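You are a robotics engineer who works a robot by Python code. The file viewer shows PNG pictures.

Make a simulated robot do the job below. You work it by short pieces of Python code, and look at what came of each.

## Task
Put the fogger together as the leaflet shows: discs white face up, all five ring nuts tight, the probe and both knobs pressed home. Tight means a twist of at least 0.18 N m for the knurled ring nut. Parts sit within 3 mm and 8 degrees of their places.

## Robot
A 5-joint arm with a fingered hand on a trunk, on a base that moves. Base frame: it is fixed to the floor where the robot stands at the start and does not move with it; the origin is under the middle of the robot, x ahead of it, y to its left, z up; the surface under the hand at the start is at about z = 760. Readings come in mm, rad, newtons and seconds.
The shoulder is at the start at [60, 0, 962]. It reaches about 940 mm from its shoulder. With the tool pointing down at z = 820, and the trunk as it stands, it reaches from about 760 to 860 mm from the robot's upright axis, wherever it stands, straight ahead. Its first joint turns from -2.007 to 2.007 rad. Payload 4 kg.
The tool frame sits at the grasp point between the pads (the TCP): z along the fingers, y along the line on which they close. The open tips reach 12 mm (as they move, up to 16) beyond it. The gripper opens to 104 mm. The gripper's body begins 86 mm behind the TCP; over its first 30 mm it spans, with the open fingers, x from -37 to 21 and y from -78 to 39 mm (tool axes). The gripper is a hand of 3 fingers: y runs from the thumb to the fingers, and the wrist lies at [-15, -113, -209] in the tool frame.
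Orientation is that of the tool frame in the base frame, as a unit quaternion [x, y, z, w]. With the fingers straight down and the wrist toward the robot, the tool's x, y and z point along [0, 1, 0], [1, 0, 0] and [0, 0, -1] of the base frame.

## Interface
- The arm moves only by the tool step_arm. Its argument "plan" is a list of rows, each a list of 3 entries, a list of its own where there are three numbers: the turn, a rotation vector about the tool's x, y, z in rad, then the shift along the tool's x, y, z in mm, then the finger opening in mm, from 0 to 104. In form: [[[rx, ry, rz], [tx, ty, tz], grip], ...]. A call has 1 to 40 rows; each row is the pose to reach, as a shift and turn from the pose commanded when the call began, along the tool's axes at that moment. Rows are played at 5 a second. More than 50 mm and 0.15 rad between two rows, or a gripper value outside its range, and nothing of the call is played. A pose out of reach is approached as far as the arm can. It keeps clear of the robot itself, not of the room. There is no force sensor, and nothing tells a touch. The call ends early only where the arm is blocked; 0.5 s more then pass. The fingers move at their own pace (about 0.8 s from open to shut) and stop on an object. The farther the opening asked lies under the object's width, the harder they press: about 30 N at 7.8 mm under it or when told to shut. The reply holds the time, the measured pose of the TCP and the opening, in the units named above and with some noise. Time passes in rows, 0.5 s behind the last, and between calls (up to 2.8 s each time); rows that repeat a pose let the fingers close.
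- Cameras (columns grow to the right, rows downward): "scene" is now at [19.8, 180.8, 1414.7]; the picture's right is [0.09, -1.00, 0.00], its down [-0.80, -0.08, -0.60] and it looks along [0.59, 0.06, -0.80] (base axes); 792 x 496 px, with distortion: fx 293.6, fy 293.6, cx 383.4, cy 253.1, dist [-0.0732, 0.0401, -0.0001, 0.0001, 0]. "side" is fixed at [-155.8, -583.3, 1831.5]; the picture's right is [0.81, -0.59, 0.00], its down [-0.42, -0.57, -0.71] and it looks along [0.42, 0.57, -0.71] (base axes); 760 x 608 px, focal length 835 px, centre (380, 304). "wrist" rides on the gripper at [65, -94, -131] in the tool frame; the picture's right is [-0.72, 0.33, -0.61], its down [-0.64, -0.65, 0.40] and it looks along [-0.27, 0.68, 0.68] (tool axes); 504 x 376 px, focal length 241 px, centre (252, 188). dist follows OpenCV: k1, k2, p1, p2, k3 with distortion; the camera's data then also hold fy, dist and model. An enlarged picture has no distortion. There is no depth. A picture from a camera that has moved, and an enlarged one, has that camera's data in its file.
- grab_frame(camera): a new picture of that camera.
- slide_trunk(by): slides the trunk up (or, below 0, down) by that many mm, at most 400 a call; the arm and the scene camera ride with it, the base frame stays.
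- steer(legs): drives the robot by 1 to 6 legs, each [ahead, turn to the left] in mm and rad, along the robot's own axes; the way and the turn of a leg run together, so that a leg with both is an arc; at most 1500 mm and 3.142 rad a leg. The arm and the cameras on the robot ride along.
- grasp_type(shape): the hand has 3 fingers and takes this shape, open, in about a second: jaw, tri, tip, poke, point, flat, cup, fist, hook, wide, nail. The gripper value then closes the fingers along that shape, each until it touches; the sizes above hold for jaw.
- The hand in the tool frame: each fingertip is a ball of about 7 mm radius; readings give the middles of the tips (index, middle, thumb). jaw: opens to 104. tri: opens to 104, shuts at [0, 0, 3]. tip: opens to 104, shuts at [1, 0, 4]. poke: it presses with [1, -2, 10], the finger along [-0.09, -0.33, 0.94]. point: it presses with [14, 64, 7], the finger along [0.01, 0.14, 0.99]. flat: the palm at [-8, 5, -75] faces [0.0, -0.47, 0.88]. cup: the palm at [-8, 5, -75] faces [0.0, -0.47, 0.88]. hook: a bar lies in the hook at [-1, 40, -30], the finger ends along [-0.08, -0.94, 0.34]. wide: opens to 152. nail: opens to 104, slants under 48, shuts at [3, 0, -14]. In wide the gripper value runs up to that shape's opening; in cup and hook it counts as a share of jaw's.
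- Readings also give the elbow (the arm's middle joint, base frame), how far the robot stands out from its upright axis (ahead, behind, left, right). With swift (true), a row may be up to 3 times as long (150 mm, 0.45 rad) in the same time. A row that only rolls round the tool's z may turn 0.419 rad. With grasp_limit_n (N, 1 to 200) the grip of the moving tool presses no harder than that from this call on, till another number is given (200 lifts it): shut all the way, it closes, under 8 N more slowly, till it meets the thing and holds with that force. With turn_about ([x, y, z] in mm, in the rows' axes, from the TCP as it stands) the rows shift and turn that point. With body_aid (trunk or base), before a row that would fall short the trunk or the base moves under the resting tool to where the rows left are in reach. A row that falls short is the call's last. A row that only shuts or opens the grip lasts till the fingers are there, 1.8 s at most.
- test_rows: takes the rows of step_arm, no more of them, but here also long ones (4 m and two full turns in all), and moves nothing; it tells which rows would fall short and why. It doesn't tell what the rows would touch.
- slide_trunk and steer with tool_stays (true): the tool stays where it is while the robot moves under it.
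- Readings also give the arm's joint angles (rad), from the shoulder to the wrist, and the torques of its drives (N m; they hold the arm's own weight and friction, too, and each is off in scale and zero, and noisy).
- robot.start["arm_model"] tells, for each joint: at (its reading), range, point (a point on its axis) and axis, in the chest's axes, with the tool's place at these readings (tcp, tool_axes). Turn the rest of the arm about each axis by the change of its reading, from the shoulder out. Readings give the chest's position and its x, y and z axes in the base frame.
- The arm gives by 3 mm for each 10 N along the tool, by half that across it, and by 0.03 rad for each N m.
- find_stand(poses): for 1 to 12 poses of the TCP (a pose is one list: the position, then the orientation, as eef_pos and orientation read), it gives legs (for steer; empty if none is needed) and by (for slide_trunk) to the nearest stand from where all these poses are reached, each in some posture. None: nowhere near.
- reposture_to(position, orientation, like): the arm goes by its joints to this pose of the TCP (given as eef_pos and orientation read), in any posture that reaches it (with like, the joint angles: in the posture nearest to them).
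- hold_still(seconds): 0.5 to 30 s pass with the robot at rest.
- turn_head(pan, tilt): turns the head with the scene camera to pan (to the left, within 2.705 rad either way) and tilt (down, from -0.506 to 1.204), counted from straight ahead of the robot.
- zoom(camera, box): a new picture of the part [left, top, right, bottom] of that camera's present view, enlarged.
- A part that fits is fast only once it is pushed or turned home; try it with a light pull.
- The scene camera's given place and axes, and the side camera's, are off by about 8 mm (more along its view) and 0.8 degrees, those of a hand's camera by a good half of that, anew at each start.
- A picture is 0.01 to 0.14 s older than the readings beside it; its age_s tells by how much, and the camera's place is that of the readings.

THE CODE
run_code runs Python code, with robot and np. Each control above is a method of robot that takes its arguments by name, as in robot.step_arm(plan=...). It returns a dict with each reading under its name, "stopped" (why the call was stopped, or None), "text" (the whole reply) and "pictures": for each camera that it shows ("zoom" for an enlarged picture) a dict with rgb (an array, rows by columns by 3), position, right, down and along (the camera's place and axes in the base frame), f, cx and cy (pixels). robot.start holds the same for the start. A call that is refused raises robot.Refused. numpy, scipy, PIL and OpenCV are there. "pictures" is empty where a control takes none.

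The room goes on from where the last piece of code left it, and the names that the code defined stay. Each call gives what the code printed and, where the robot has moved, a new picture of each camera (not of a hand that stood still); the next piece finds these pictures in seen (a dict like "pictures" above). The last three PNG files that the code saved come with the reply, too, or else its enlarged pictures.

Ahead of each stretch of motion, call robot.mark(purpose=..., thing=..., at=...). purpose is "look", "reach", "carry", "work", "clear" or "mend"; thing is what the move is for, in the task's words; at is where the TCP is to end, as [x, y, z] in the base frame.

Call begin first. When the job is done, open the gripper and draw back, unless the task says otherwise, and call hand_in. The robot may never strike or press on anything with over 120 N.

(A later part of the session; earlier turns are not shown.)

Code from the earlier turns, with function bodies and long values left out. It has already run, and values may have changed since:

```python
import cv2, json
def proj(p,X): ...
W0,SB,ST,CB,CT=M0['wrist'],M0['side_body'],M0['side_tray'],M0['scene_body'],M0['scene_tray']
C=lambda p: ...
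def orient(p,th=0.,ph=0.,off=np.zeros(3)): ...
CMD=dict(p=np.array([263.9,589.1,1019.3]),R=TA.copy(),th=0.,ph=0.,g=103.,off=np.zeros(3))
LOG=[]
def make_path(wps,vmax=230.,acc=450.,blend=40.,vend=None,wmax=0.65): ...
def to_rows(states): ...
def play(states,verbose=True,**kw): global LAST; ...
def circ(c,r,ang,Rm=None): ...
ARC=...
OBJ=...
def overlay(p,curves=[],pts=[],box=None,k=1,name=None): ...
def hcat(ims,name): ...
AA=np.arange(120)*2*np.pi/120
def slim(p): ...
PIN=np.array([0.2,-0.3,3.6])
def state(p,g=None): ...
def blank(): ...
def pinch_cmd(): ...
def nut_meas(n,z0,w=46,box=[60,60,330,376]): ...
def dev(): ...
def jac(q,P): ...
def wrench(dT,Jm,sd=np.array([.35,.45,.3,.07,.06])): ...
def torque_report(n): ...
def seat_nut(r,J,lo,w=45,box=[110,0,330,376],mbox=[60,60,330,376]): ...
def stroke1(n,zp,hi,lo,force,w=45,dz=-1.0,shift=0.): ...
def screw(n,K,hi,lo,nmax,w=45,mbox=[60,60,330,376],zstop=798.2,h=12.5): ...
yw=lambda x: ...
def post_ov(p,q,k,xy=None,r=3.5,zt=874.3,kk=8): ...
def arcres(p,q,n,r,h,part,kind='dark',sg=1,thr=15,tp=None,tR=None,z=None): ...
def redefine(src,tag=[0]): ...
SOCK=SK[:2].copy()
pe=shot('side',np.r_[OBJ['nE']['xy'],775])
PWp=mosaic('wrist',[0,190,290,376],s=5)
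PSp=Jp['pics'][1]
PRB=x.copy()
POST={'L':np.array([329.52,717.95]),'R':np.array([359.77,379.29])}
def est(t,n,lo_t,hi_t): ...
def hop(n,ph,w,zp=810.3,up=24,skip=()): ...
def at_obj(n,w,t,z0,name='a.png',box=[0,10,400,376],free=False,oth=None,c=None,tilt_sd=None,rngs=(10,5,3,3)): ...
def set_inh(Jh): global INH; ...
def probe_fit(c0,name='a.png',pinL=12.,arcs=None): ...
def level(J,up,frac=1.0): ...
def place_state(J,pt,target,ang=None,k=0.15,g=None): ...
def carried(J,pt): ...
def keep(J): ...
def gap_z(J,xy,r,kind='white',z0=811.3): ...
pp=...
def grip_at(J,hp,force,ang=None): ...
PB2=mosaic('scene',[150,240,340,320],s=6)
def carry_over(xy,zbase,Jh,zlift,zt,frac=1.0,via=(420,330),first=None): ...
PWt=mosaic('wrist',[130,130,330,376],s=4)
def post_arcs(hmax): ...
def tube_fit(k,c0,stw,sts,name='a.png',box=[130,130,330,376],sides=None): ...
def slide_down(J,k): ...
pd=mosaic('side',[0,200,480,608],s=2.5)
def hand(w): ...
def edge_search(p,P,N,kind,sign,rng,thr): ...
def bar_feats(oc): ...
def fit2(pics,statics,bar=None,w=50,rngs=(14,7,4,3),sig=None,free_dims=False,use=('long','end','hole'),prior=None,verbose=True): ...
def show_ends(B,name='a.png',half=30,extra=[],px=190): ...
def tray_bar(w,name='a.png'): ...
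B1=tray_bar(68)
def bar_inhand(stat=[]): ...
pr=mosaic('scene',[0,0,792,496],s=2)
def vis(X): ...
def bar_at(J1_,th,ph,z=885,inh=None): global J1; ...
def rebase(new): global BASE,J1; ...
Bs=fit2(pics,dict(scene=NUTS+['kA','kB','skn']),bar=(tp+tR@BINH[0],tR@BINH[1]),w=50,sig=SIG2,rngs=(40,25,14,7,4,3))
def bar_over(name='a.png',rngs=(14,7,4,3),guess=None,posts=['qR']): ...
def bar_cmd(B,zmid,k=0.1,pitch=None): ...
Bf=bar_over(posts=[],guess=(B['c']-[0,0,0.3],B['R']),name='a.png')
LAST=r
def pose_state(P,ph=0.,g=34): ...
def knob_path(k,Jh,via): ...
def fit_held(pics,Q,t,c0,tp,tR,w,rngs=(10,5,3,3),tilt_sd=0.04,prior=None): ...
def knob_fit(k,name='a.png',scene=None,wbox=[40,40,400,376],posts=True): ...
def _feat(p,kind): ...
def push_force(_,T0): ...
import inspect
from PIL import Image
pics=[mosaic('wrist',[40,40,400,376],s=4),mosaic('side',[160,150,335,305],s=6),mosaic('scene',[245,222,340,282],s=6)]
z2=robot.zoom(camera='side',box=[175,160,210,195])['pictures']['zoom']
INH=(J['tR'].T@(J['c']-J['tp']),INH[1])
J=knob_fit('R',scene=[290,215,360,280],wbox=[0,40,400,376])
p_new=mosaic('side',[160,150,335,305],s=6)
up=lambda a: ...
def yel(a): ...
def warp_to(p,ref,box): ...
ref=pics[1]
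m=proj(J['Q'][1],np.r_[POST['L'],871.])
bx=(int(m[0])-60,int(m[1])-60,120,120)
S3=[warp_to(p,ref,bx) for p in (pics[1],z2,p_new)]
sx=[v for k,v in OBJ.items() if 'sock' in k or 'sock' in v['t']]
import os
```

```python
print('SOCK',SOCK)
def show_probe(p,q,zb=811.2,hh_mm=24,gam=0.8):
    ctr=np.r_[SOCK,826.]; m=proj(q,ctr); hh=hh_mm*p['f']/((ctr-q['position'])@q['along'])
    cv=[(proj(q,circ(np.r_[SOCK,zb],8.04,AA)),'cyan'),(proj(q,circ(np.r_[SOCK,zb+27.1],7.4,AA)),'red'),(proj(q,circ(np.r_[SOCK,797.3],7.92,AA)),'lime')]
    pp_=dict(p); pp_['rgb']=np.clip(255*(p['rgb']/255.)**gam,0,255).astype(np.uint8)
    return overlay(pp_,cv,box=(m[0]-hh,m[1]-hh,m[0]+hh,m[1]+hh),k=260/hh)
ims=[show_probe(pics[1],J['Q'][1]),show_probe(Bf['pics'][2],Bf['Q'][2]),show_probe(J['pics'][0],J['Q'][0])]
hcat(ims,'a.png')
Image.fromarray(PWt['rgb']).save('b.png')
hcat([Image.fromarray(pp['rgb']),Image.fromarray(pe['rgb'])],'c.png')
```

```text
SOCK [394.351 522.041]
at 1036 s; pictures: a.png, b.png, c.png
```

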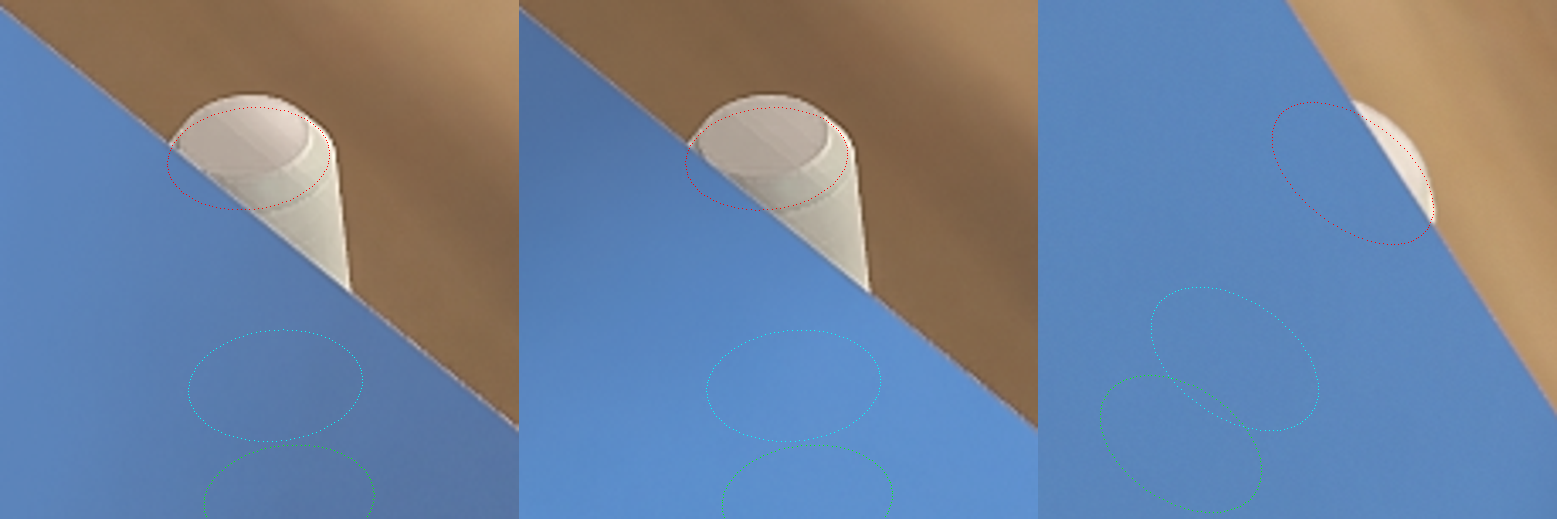

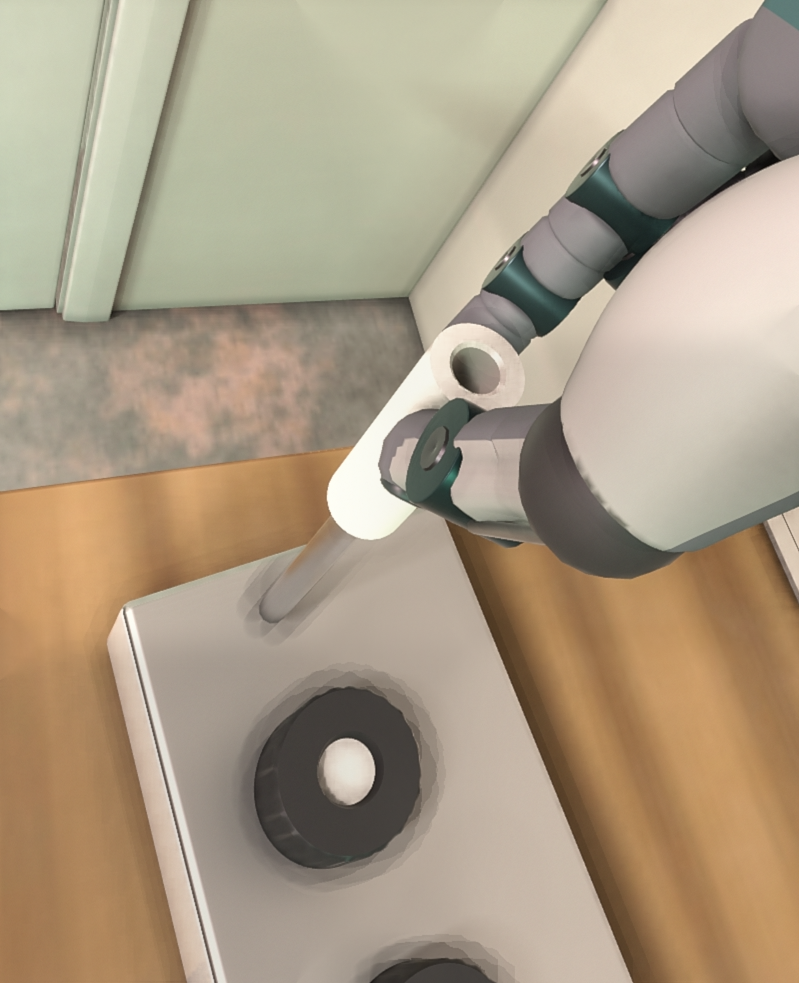

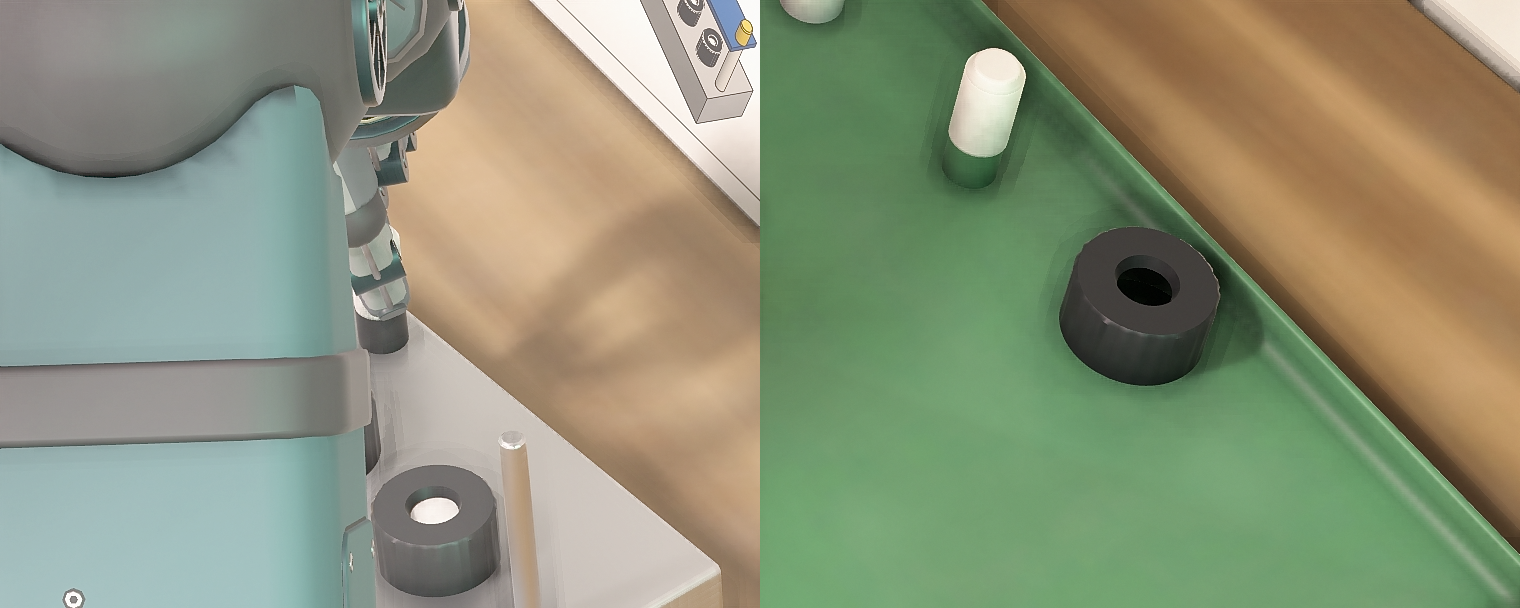

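```python
def crop_at(p,q,ctr,hh_mm,cv=[],gam=1.0,size=260):
    m=proj(q,ctr); hh=hh_mm*p['f']/((ctr-q['position'])@q['along'])
    pp_=dict(p); pp_['rgb']=np.clip(255*(p['rgb']/255.)**gam,0,255).astype(np.uint8)
    return overlay(pp_,cv,box=(m[0]-hh,m[1]-hh,m[0]+hh,m[1]+hh),k=size/hh)
ims=[]
for nm,p in [('pd',pd),('pr',pr),('Bs',Bs['pics'][1]),('B1',B1['pics'][1]),('pp',pp),('PB2',PB2),('Bf',Bf['pics'][1])]:
    q=C(slim(p)); m=proj(q,np.r_[SOCK,820.]); print(nm,p['cam'],m,p['rgb'].shape)
    if 0<m[0]<p['rgb'].shape[1] and 0<m[1]<p['rgb'].shape[0]: ims.append(crop_at(p,q,np.r_[SOCK,820.],35,size=200))
hcat(ims,'a.png')
q=C(slim(pe)); c=np.array([644.651,-73.252,778.312])
hcat([crop_at(pe,q,c+[0,0,12],26,gam=2.2,size=400),crop_at(PWp,C(slim(PWp)),c+[0,0,12],26,gam=1.6,size=400)],'b.png')
```

```text
pd side [683.892  87.051] (1019, 1199, 3)
pr scene [1584.397 1253.301] (1024, 1607, 3)
Bs scene [509.912 191.163] (518, 1752, 3)
B1 scene [-1022.846   224.881] (627, 1092, 3)
pp side [377.445 283.108] (608, 760, 3)
PB2 scene [704.099 172.414] (522, 1186, 3)
Bf scene [388.473 204.677] (499, 815, 3)
at 1036 s; pictures: a.png, b.png
```

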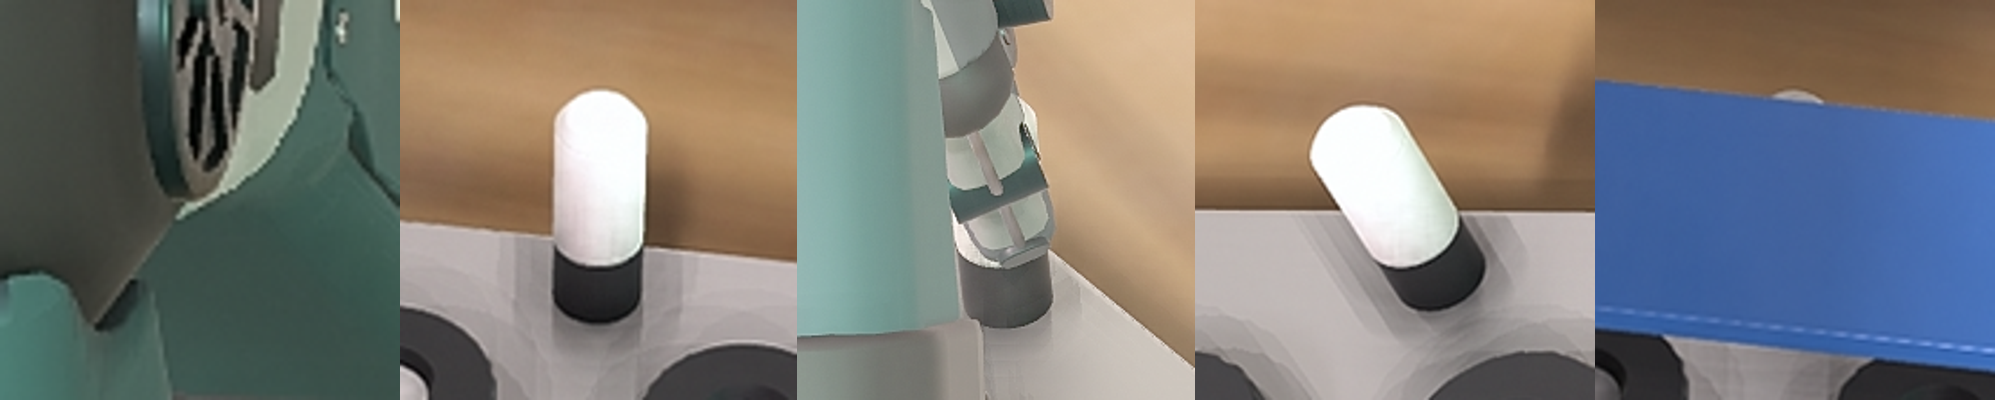

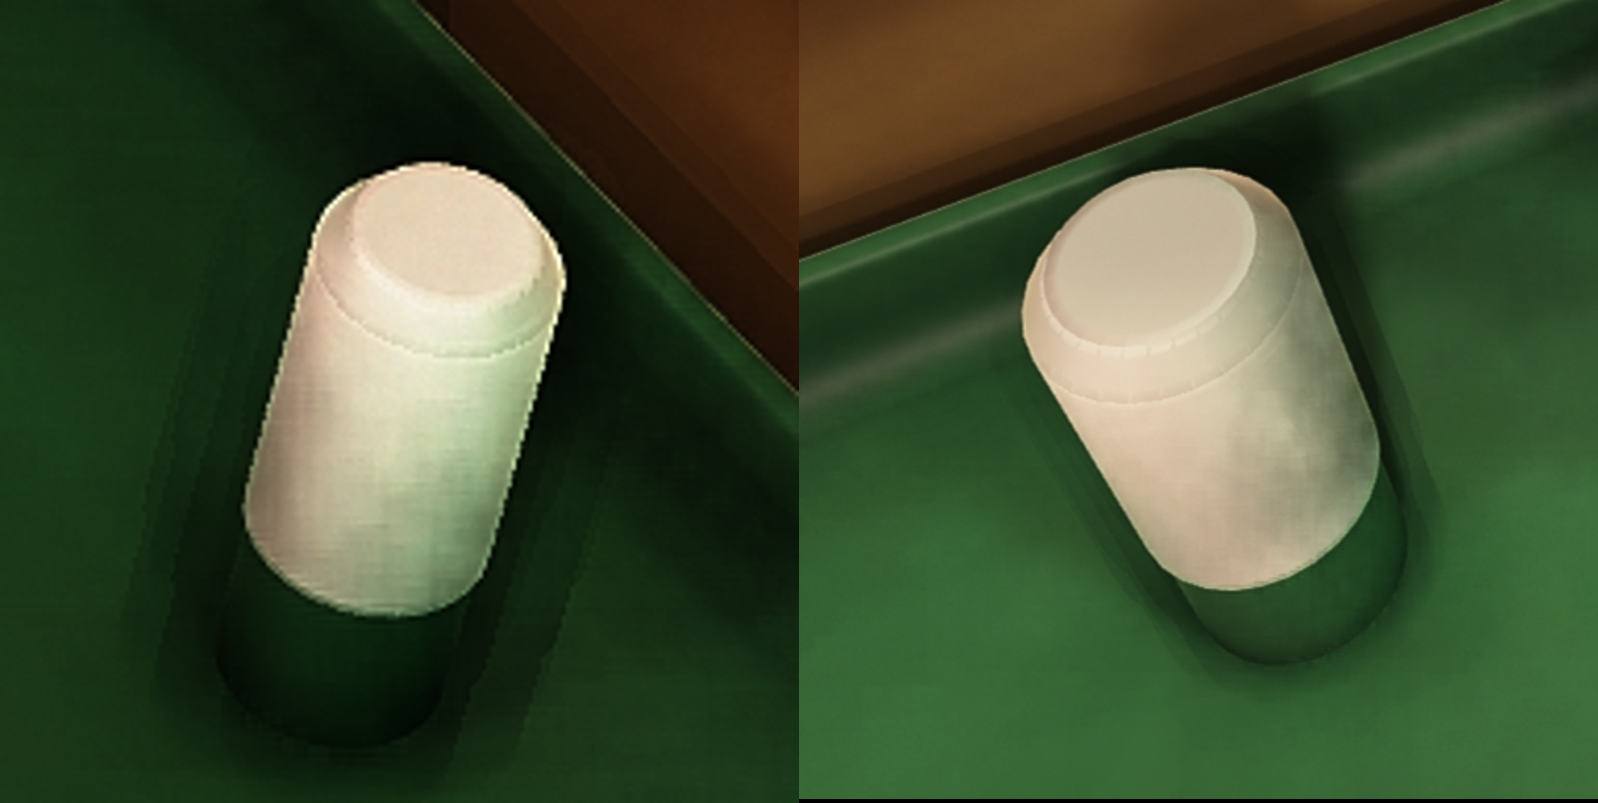

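```python
from scipy.ndimage import map_coordinates
def zprofile(p,q,xy,R,zs,daz=0.):
    d=q['position'][:2]-xy; a=np.arctan2(d[1],d[0])+daz
    X=np.c_[np.tile(xy+R*np.array([np.cos(a),np.sin(a)]),(len(zs),1)),zs]; m=proj(q,X)
    g=p['rgb'].astype(float).mean(2); return map_coordinates(g,[m[:,1]-.5,m[:,0]-.5],order=3)
def edge(zs,v,lo,hi,sg):
    g=sg*np.gradient(v,zs); ok=(zs>lo)&(zs<hi); i=np.where(ok)[0][np.argmax(g[ok])]; w=np.clip(g[i-12:i+13],0,None)**2; return (zs[i-12:i+13]*w).sum()/w.sum()
ims=[]
for nm,p,q in [('Bs',Bs['pics'][1],Bs['Q'][1]),('PB2',PB2,C(slim(PB2)))]:
    zs=np.arange(785,850,0.05)
    # centre the axis on the silhouette first
    d=q['position'][:2]-SOCK; t=np.array([-d[1],d[0]])/np.linalg.norm(d); ss=np.arange(-16,16,0.05)
    m=proj(q,np.c_[SOCK+ss[:,None]*t,np.full(len(ss),826.)]); v=map_coordinates(p['rgb'][...,2].astype(float),[m[:,1]-.5,m[:,0]-.5],order=3)
    l,r=edge(ss,v,-14,-2,1),edge(ss,v,2,14,-1); xy=SOCK+t*(l+r)/2; print(nm,'width',r-l,'off',(l+r)/2)
    for daz in(-.4,0,.4):
        v=zprofile(p,q,xy,8,zs,daz); z0=edge(zs,v,790,803,-1); z1=edge(zs,v,805,820,1); print('   socket foot',round(z0,2),'probe edge',round(z1,2),'diff',round(z1-z0,2))
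    v=zprofile(p,q,xy,6.2,zs,np.pi); print('   top face far edge',round(edge(zs,v,830,846,-1),2))
    ims.append(crop_at(p,q,np.r_[xy,812.],22,[(proj(q,circ(np.r_[xy,z0+13.9],8,AA)),'red'),(proj(q,circ(np.r_[xy,z0],8,AA)),'lime')],gam=0.6,size=350))
for nm,p in [('pe',pe),('PWp',PWp),('PSp',PSp),('ST',ST)]:
    q=C(slim(p)); xy0=np.array([644.651,-73.252]); zs=np.arange(755,820,0.05)
    d=q['position'][:2]-xy0; t=np.array([-d[1],d[0]])/np.linalg.norm(d); ss=np.arange(-16,16,0.05)
    m=proj(q,np.c_[xy0+ss[:,None]*t,np.full(len(ss),792.)]); v=map_coordinates(p['rgb'][...,2].astype(float),[m[:,1]-.5,m[:,0]-.5],order=3)
    l,r=edge(ss,v,-14,-2,1),edge(ss,v,2,14,-1); xy=xy0+t*(l+r)/2
    z1=edge(zs,zprofile(p,q,xy,8,zs),770,786,1); z2_=edge(zs,zprofile(p,q,xy,6.2,zs,np.pi),798,816,-1); print(nm,'width',round(r-l,2),'base',round(z1,2),'top',round(z2_,2),'len',round(z2_-z1,2))
for nm,p,q in [('1006',pics[1],J['Q'][1]),('Bf',Bf['pics'][2],Bf['Q'][2])]:
    zs=np.arange(820,850,0.05); print(nm,'top',edge(zs,zprofile(p,q,SOCK,6.2,zs,np.pi),832,846,-1))
hcat(ims,'a.png')
```

```text
Bs width 15.935050228932838 off -0.17925438891703394
   socket foot 797.63 probe edge 811.6 diff 13.97
   socket foot 797.47 probe edge 811.86 diff 14.39
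   socket foot 797.35 probe edge 811.72 diff 14.37
   top face far edge 840.49
PB2 width 15.998328338684868 off -0.20527875627754355
   socket foot 797.2 probe edge 811.59 diff 14.38
   socket foot 797.22 probe edge 811.55 diff 14.33
   socket foot 797.18 probe edge 811.49 diff 14.31
   top face far edge 840.56
pe width 15.99 base 778.2 top 807.01 len 28.81
PWp width 16.12 base 778.17 top 806.87 len 28.71
PSp width 15.9 base 778.19 top 806.69 len 28.5
ST width 16.11 base 778.35 top 807.14 len 28.79
1006 top 840.8028279179009
Bf top 840.8269738585527
at 1036 s; pictures: a.png
```

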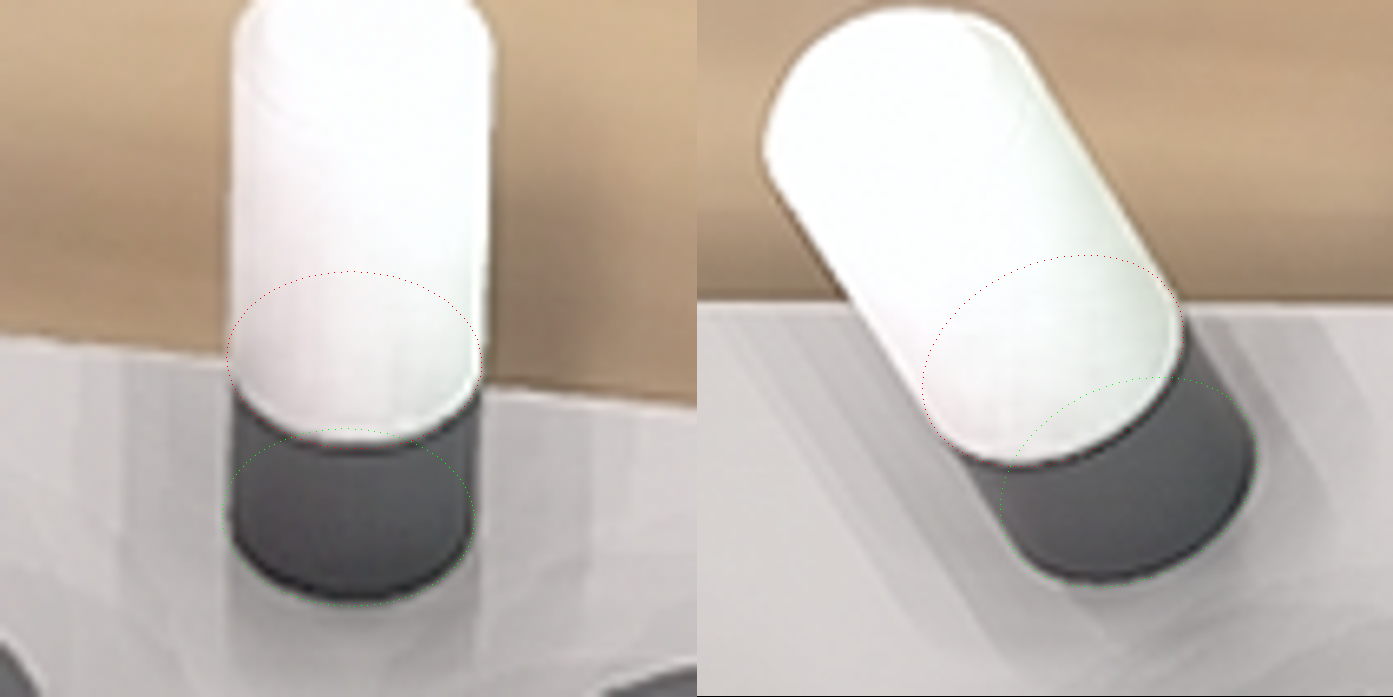

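```python
MEANERR2=np.array([2.1,0.5,1.0]); WHELD=0
th,ph=CMD['th'],CMD['ph']; print(np.degrees([th,ph]))
def knob_pose(k,hp,zb=864.7):
    P=np.r_[POST[k],zb+hp]; return P-orient(P,th,ph,PIN)@PIN-MEANERR2
e=knob_pose('R',14.5+1.5)
st=make_path([dict(p=[e[0],e[1],925],g=34,b=25),dict(p=e,v=70)])
rows,poses=to_rows(st); t=robot.test_rows(plan=rows)['text']; print(t[:200]); print(np.round(st[:,[0,1,2,5]]).tolist())
if t.startswith('every row'):
    robot.mark(purpose='mend',thing='knob',at=[359.5,379,883])
    play(st)
    INH=(CMD['R'].T@(np.r_[POST['R'],864.7]-CMD['p']-MEANERR2),INH[1])
    J=knob_fit('R',scene=[290,215,360,280],wbox=[0,40,400,376])
```

```text
[-1.599  1.79 ]
every row is in reach
fingertips at the last pose, as now bent (base frame): [[411.0, 405.0, 884.0], [357.0, 371.0, 932.0], [306.0, 354.0, 881.0]]
[[398.0, 158.0, 968.0, 101.0], [394.0, 184.0, 963.0, 94.0], [386.0, 225.0, 955.0, 81.0], [378.0, 268.0, 947.0, 68.0], [370.0, 312.0, 938.0, 54.0], [364.0, 347.0, 931.0, 44.0], [360.0, 368.0, 925.0, 37.0], [358.0, 378.0, 907.0, 34.0], [358.0, 379.0, 892.0, 34.0], [358.0, 379.0, 883.0, 34.0]]
n=10 t=1040.6 cmd=[357.888 378.797 883.311] err=[1.712 2.603 0.189] rot=[ 0.005 -0.001 -0.005] w=31.9 tips=[-0.8, 24.3, 4.0],[0.0, -24.8, 2.9] tq=[0.61, -13.34, 3.25, -7.03, 0.01, -0.89, 0.27] chest=960.5
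  fit {'wr:n2': (24, 0.09), 'wr:n3': (28, 0.27), 'wr:n4': (31, 0.21), 'wr:n5': (35, 0.07), 'wr:long1': (25, 0.28), 'wr:long-1': (22, 0.17), 'si:n1': (6, 0.08), 'si:n2': (26, 0.11), 'si:n3': (27, 0.08), 'si:n4': (27, 0.07), 'si:n5': (29, 0.07), 'si:long1': (24, 0.11), 'si:long-1': (3, 0.28), 'si:end-1': (14, 0.59), 'sc:end-1': (13, 0.09)}
  true TCP [360.623 381.963 883.985] - cmd [2.735 3.166 0.674] rot [ 0.003 -0.001 -0.006]
  bar [345.19  548.047 862.124] +- [0.046 0.049 0.047] yaw 95.09 pitch 0.07 roll -0.13 +- [0.017 0.017 0.016] in tool [156.887  57.918  18.226] dims 
  held [359.422 379.458 864.42 ] +- [0.179 0.096 0.11 ] tilt [0.071 0.006] n [62, 69, 41] res 0.24 in tool [-1.095 -2.665 19.551]
  knob off post [-0.348  0.168] base z 864.42
at 1041 s; pictures: scene, wrist, side, a.png
```

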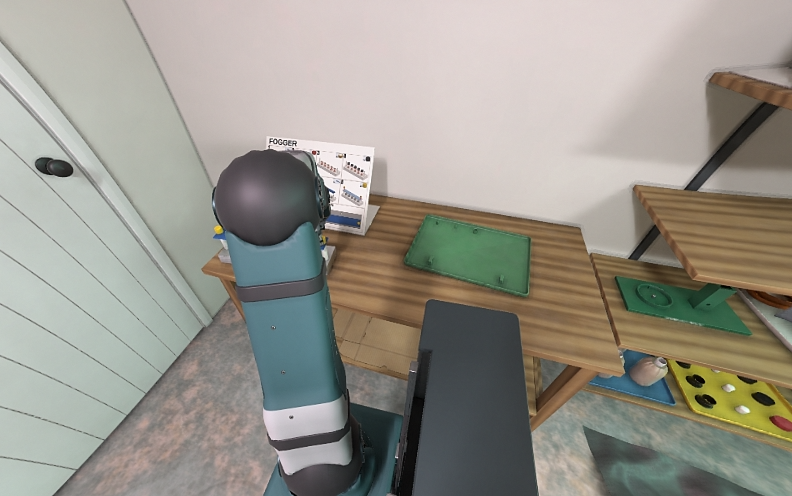

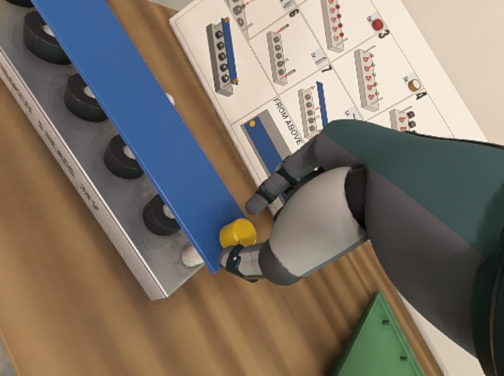

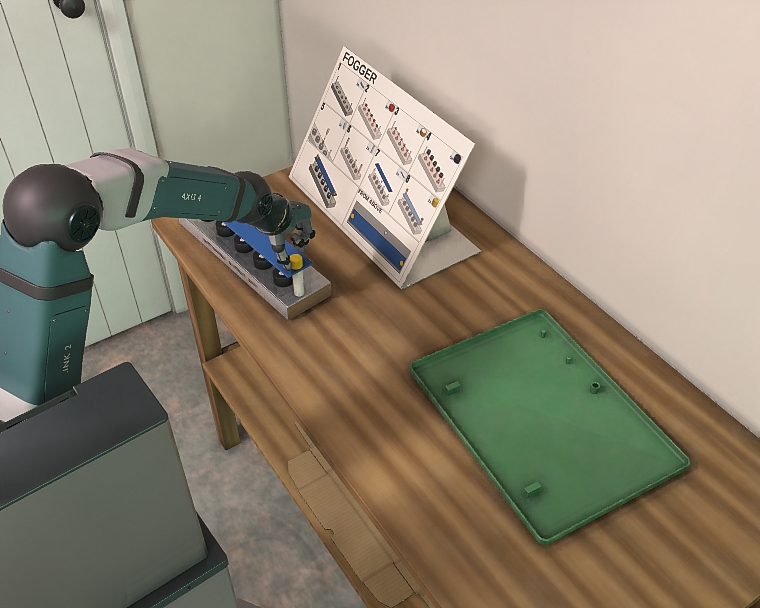

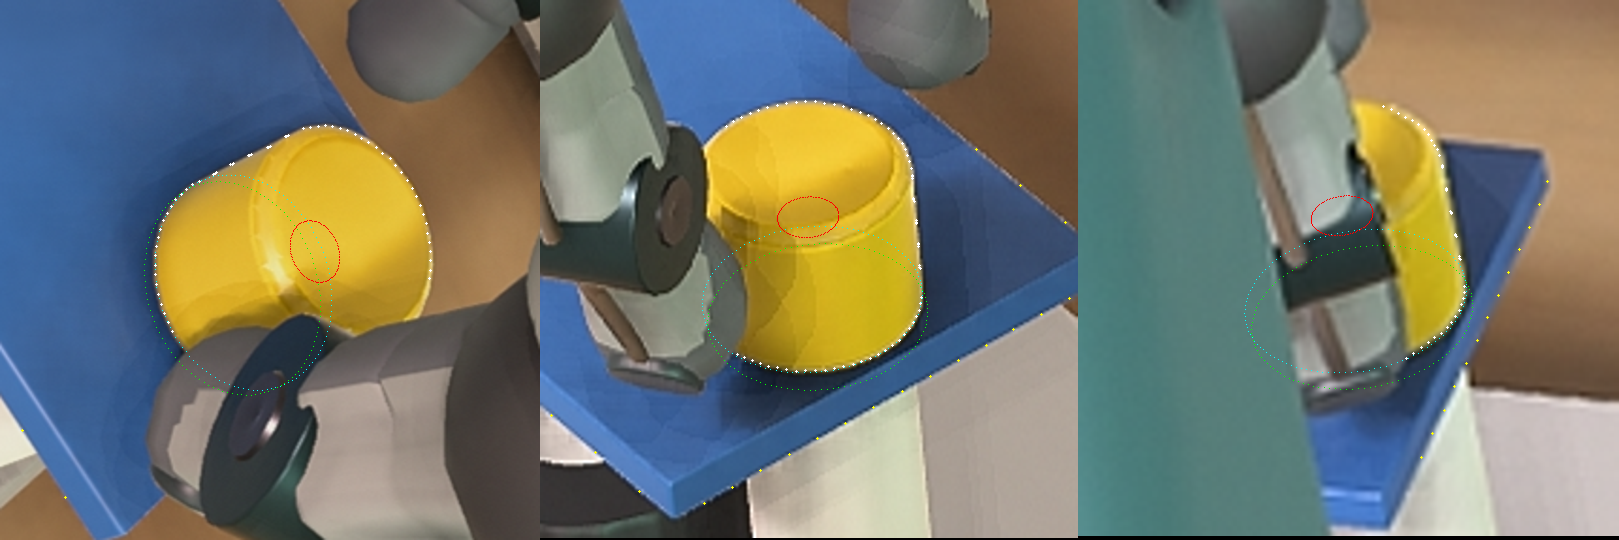

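```python
MEANERR2=np.array([2.0,1.2,0.9])
s=place_state(J,J['tp']+J['tR']@(PIN+[0.3,0.2,0]),J['c']+[0,0,14.2],None,k=0.4); play(np.array([s,np.r_[s[:5],0]]),grasp_limit_n=16)
INH=(np.array([0.6,0,15.5]),INH[1])
J=knob_fit('R',scene=[290,215,360,280],wbox=[0,40,400,376])
```

```text
n=2 t=1041.8 cmd=[357.154 376.737 881.471] err=[1.346 2.363 1.429] rot=[ 0.004 -0.003 -0.007] w=19.0 tips=[1.0, 14.8, 3.8],[0.8, -15.0, 1.3] tq=[0.89, -12.57, 3.14, -6.99, 0.06, -0.83, 0.23] chest=960.5
  fit {'wr:n2': (22, 0.09), 'wr:n3': (28, 0.1), 'wr:n4': (31, 0.1), 'wr:n5': (35, 0.09), 'wr:long1': (25, 0.27), 'wr:long-1': (22, 0.09), 'si:n2': (25, 0.1), 'si:n3': (27, 0.11), 'si:n4': (27, 0.06), 'si:n5': (29, 0.08), 'si:long1': (23, 0.16), 'si:end-1': (14, 0.57), 'sc:end-1': (14, 0.14)}
  true TCP [359.091 379.52  882.776] - cmd [1.937 2.783 1.305] rot [ 0.002 -0.003 -0.008]
  bar [345.187 548.047 862.12 ] +- [0.046 0.049 0.047] yaw 95.09 pitch 0.07 roll -0.13 +- [0.017 0.017 0.016] in tool [158.461  60.259  16.741] dims 
  held [359.195 379.28  865.131] +- [0.187 0.105 0.112] tilt [-0.352 -0.153] n [57, 58, 35] res 0.25 in tool [ 0.348 -0.461 17.637]
  knob off post [-0.575 -0.01 ] base z 865.13
at 1042 s; pictures: scene, wrist, side, a.png
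```

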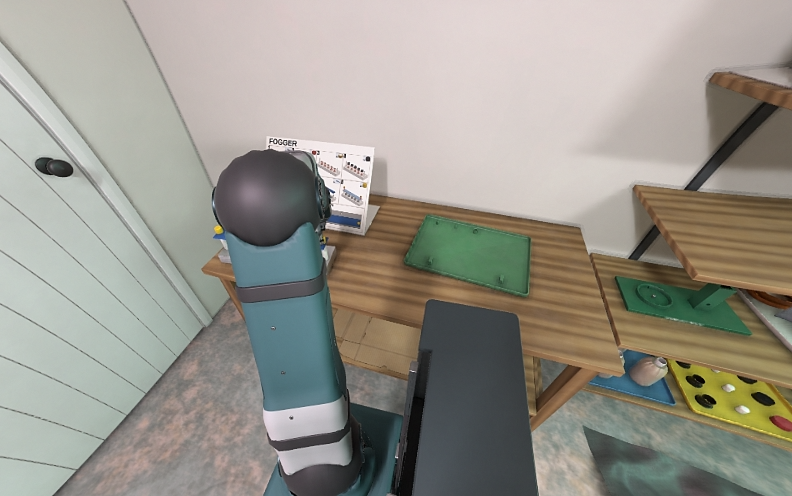

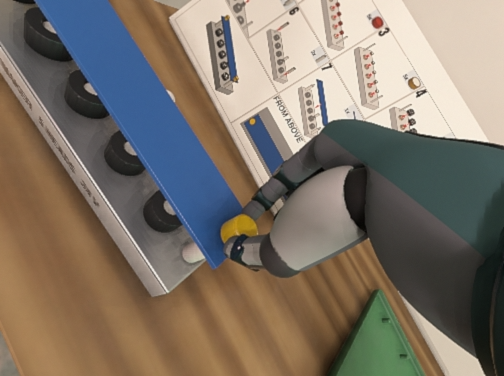

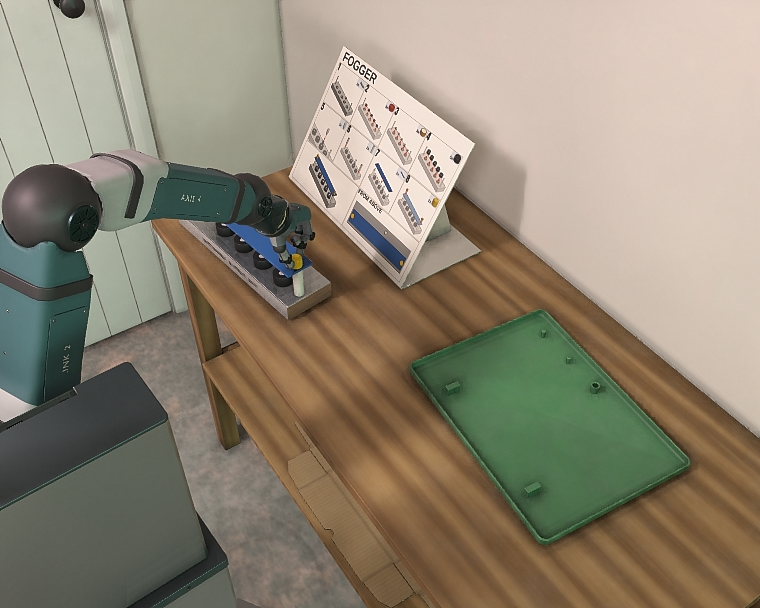

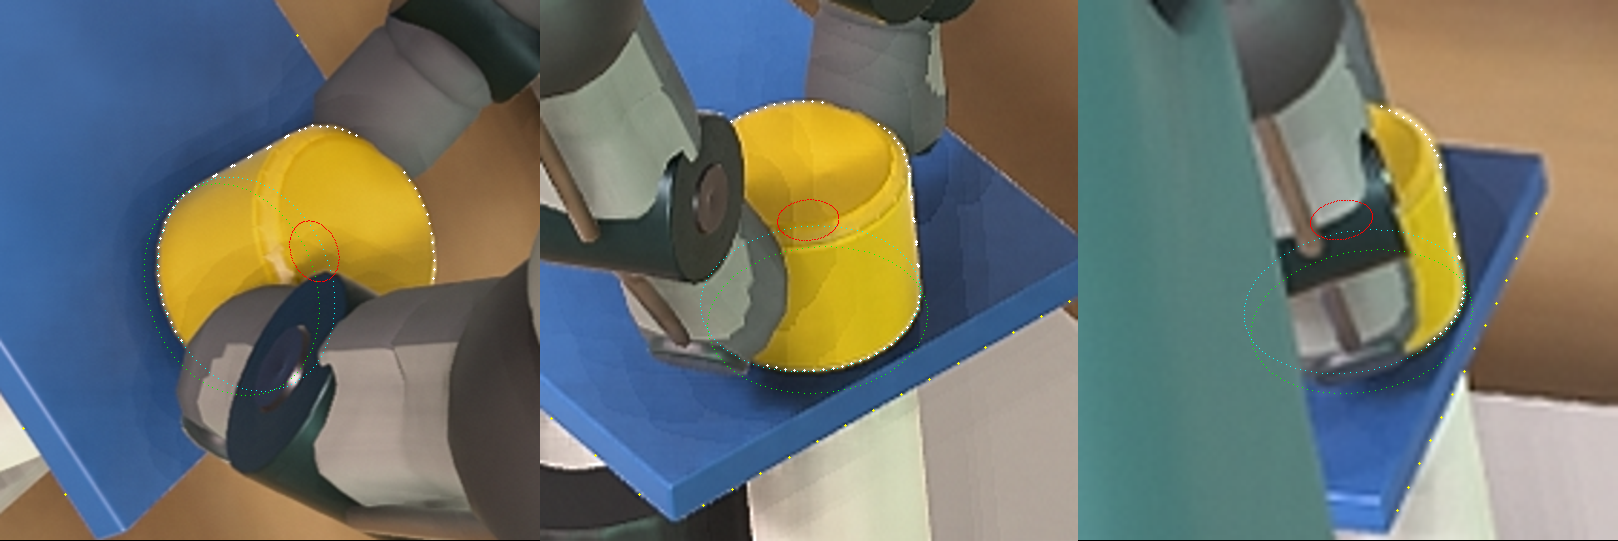

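```python
INH=(J['tR'].T@(J['c']-J['tp']),INH[1])
p=CMD['p'].copy()
play(np.array([state(p+[0.1,0,3]),state(p+[0.3,0,8]),state(p+[0.4,0,11.5])]))
J=knob_fit('R',scene=[290,215,360,280],wbox=[0,40,400,376]); T0=LAST['joint torques']
```

```text
n=3 t=1042.9 cmd=[357.554 376.737 892.971] err=[1.046 1.463 1.229] rot=[ 0.004 -0.003 -0.007] w=17.3 tips=[0.0, 14.6, 4.2],[0.7, -15.4, 3.0] tq=[0.74, -13.78, 2.99, -6.89, -0.02, -0.86, 0.2] chest=960.5
  fit {'wr:n2': (25, 0.08), 'wr:n3': (27, 0.08), 'wr:n4': (30, 0.09), 'wr:n5': (35, 0.05), 'wr:long1': (26, 0.23), 'wr:long-1': (24, 0.08), 'wr:end-1': (4, 0.73), 'si:n1': (11, 0.09), 'si:n2': (26, 0.13), 'si:n3': (27, 0.08), 'si:n4': (27, 0.06), 'si:n5': (29, 0.06), 'si:long1': (25, 0.09), 'si:long-1': (6, 0.27), 'si:end-1': (14, 0.61), 'sc:n3': (3, 4.84), 'sc:end-1': (13, 0.17)}
  true TCP [359.737 378.526 895.243] - cmd [2.183 1.789 2.272] rot [ 0.002 -0.004 -0.008]
  bar [345.187 548.041 862.121] +- [0.045 0.049 0.047] yaw 95.09 pitch 0.07 roll -0.13 +- [0.017 0.017 0.016] in tool [160.145  59.668  28.938] dims 
  held [360.065 377.816 877.771] +- [0.186 0.101 0.11 ] tilt [-0.324 -0.662] n [56, 59, 37] res 0.37 in tool [-0.158 -0.453 17.483]
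  knob off post [ 0.295 -1.474] base z 877.77
at 1043 s; pictures: scene, wrist, side, a.png
```

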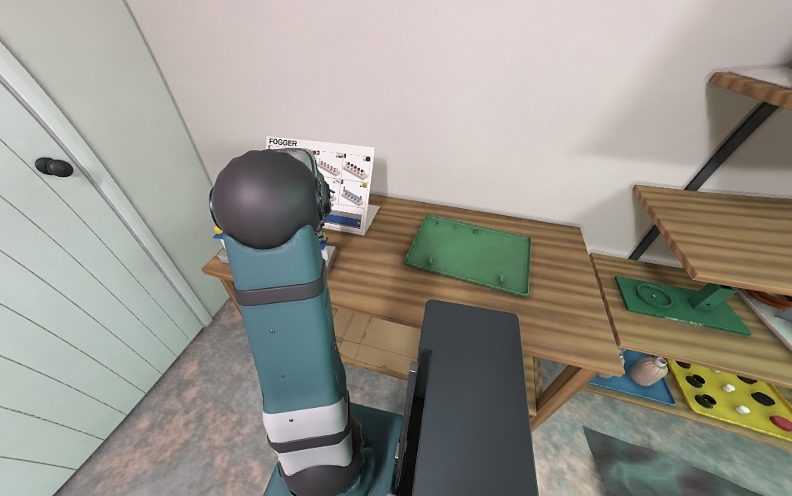

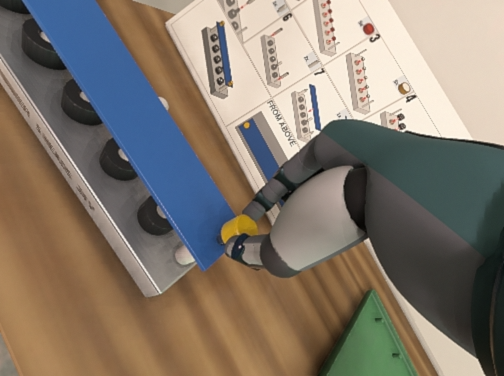

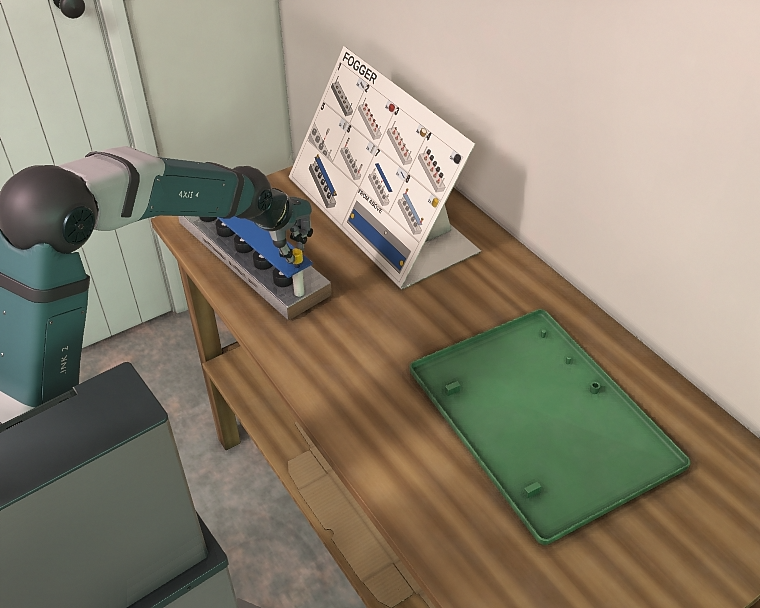

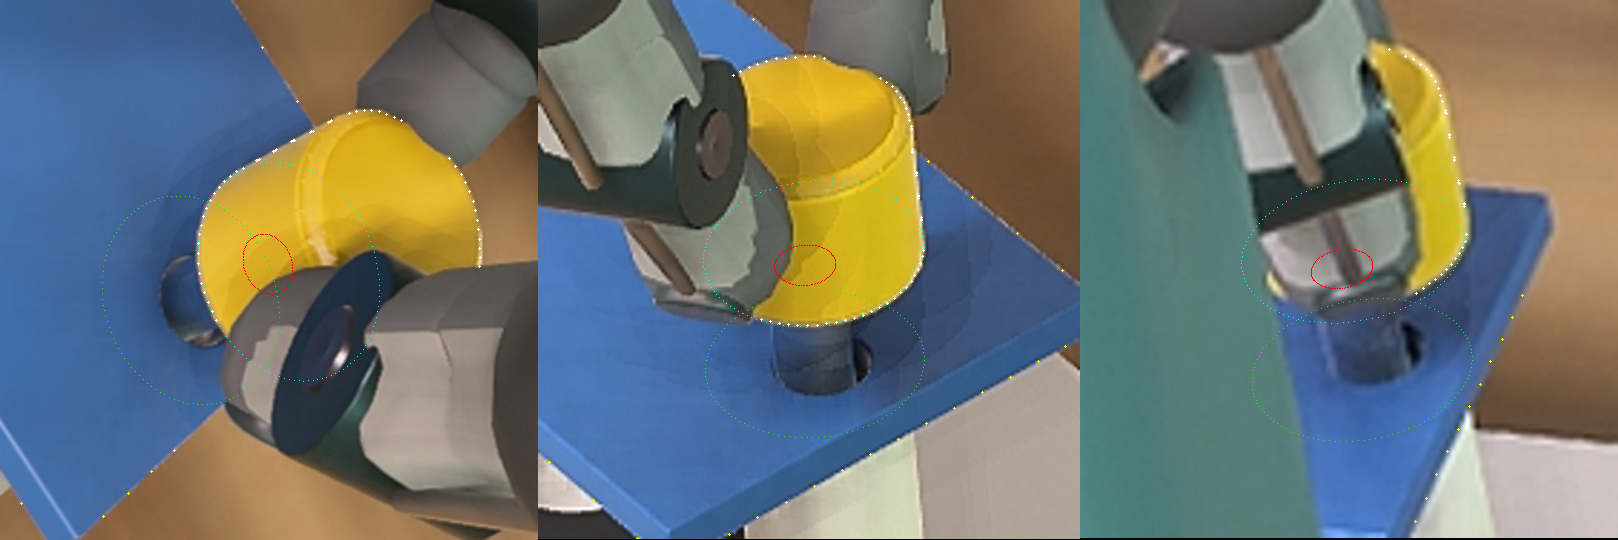

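```python
INH=(J['tR'].T@(J['c']-J['tp']),INH[1]); TG=POST['R']+[-0.2,0.0]; MEANERR2=np.array([2.0,1.6,1.5])
play(np.array([place_state(J,J['c'],np.r_[TG,876.3],k=0.3),place_state(J,J['c'],np.r_[TG,873.5],k=0.3),place_state(J,J['c'],np.r_[TG,870.5],k=0.3)]))
J=knob_fit('R',scene=[290,215,360,280],wbox=[0,40,400,376]); F=push_force(0,T0)
```

```text
n=3 t=1043.8 cmd=[357.112 378.267 885.932] err=[1.288 2.233 1.468] rot=[ 0.004 -0.003 -0.004] w=17.3 tips=[0.0, 14.6, 4.2],[0.7, -15.4, 3.0] tq=[0.39, -13.56, 3.24, -6.58, 0.05, -0.86, 0.25] chest=960.5
  fit {'wr:n2': (25, 0.14), 'wr:n3': (28, 0.11), 'wr:n4': (31, 0.11), 'wr:n5': (35, 0.07), 'wr:long1': (26, 0.26), 'wr:long-1': (23, 0.09), 'si:n1': (6, 0.05), 'si:n2': (26, 0.14), 'si:n3': (27, 0.09), 'si:n4': (27, 0.08), 'si:n5': (29, 0.09), 'si:long1': (24, 0.16), 'si:long-1': (3, 0.3), 'si:end-1': (14, 0.57), 'sc:n3': (3, 1.08), 'sc:end-1': (14, 0.15)}
  true TCP [358.905 379.58  887.791] - cmd [1.793 1.313 1.86 ] rot [ 0.002 -0.003 -0.006]
  bar [345.184 548.047 862.119] +- [0.046 0.049 0.047] yaw 95.09 pitch 0.07 roll -0.13 +- [0.017 0.017 0.016] in tool [158.503  60.251  21.794] dims 
  held [359.283 378.983 870.433] +- [0.186 0.098 0.112] tilt [-0.208 -0.35 ] n [55, 58, 40] res 0.22 in tool [-0.102 -0.374 17.369]
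  knob off post [-0.487 -0.307] base z 870.43
  force on the hand [ 0.032 -0.738  0.666]
at 1044 s; pictures: scene, wrist, side, a.png
```

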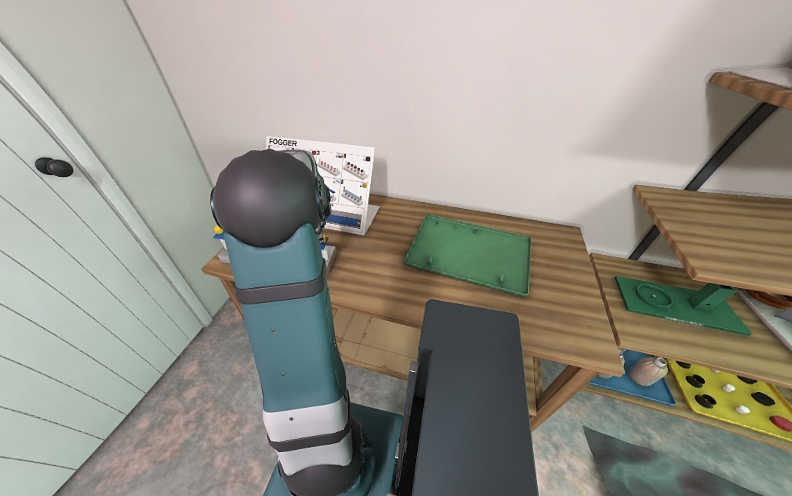

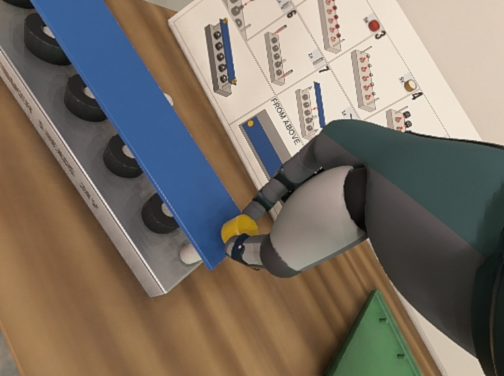

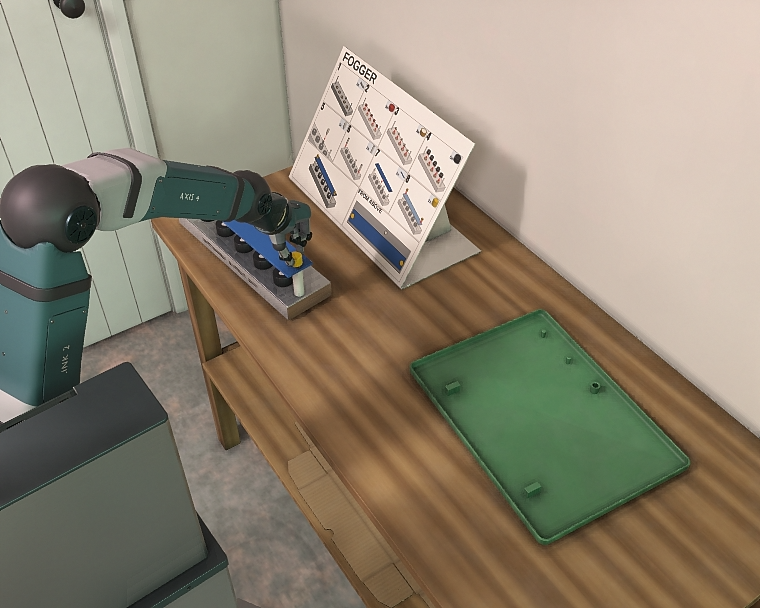

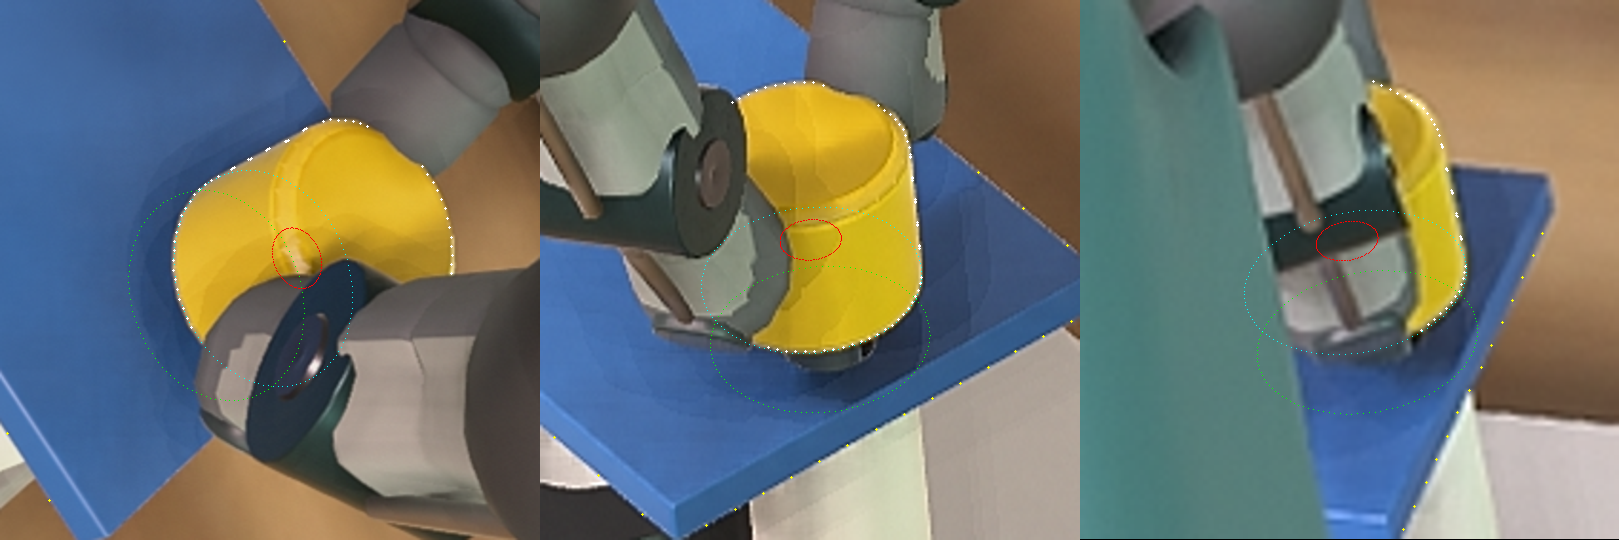

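```python
robot.mark(purpose='work',thing='knob',at=[359.3,379.6,878])
p=CMD['p'].copy()
play(np.array([state(p+[0.05*i,0.02*i,-z]) for i,z in enumerate([3,7.5,12,16,19.5,21.5],1)]),grasp_limit_n=22)
INH=(INH[0]-[0,0,2],INH[1])
J=knob_fit('R',scene=[290,215,360,280],wbox=[0,40,400,376]); F=push_force(0,T0); JR1=J
```

```text
n=6 t=1045.3 cmd=[357.412 378.387 864.432] err=[ 2.188 -0.887 10.068] rot=[-0.005 -0.002 -0.004] w=17.7 tips=[-0.2, 14.1, 2.7],[1.0, -14.1, 2.4] tq=[1.05, -2.79, 2.96, 0.0, 0.0, 0.84, -0.02] chest=961.7
  fit {'wr:n2': (19, 0.03), 'wr:n3': (30, 0.22), 'wr:n4': (33, 0.19), 'wr:n5': (35, 0.1), 'wr:long1': (24, 0.26), 'wr:long-1': (21, 0.2), 'si:n1': (3, 1.72), 'si:n2': (13, 0.19), 'si:n3': (27, 0.12), 'si:n4': (27, 0.09), 'si:n5': (29, 0.08), 'si:long1': (18, 0.14), 'si:long-1': (3, 0.34), 'si:end-1': (12, 0.61), 'sc:end-1': (6, 0.15)}
  true TCP [359.635 378.925 874.909] - cmd [ 2.222  0.538 10.477] rot [-0.008 -0.003 -0.004]
  bar [345.189 548.049 862.127] +- [0.046 0.049 0.047] yaw 95.09 pitch 0.07 roll -0.13 +- [0.017 0.017 0.016] in tool [159.081  59.83    9.408] dims 
  held [359.56  379.192 863.079] +- [0.179 0.107 0.108] tilt [-0.073 -0.385] n [62, 64, 19] res 0.27 in tool [ 0.684 -0.377 11.808]
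  knob off post [-0.21  -0.098] base z 863.08
  force on the hand [-3.117 -0.685 19.834]
at 1045 s; pictures: scene, wrist, side, a.png
```

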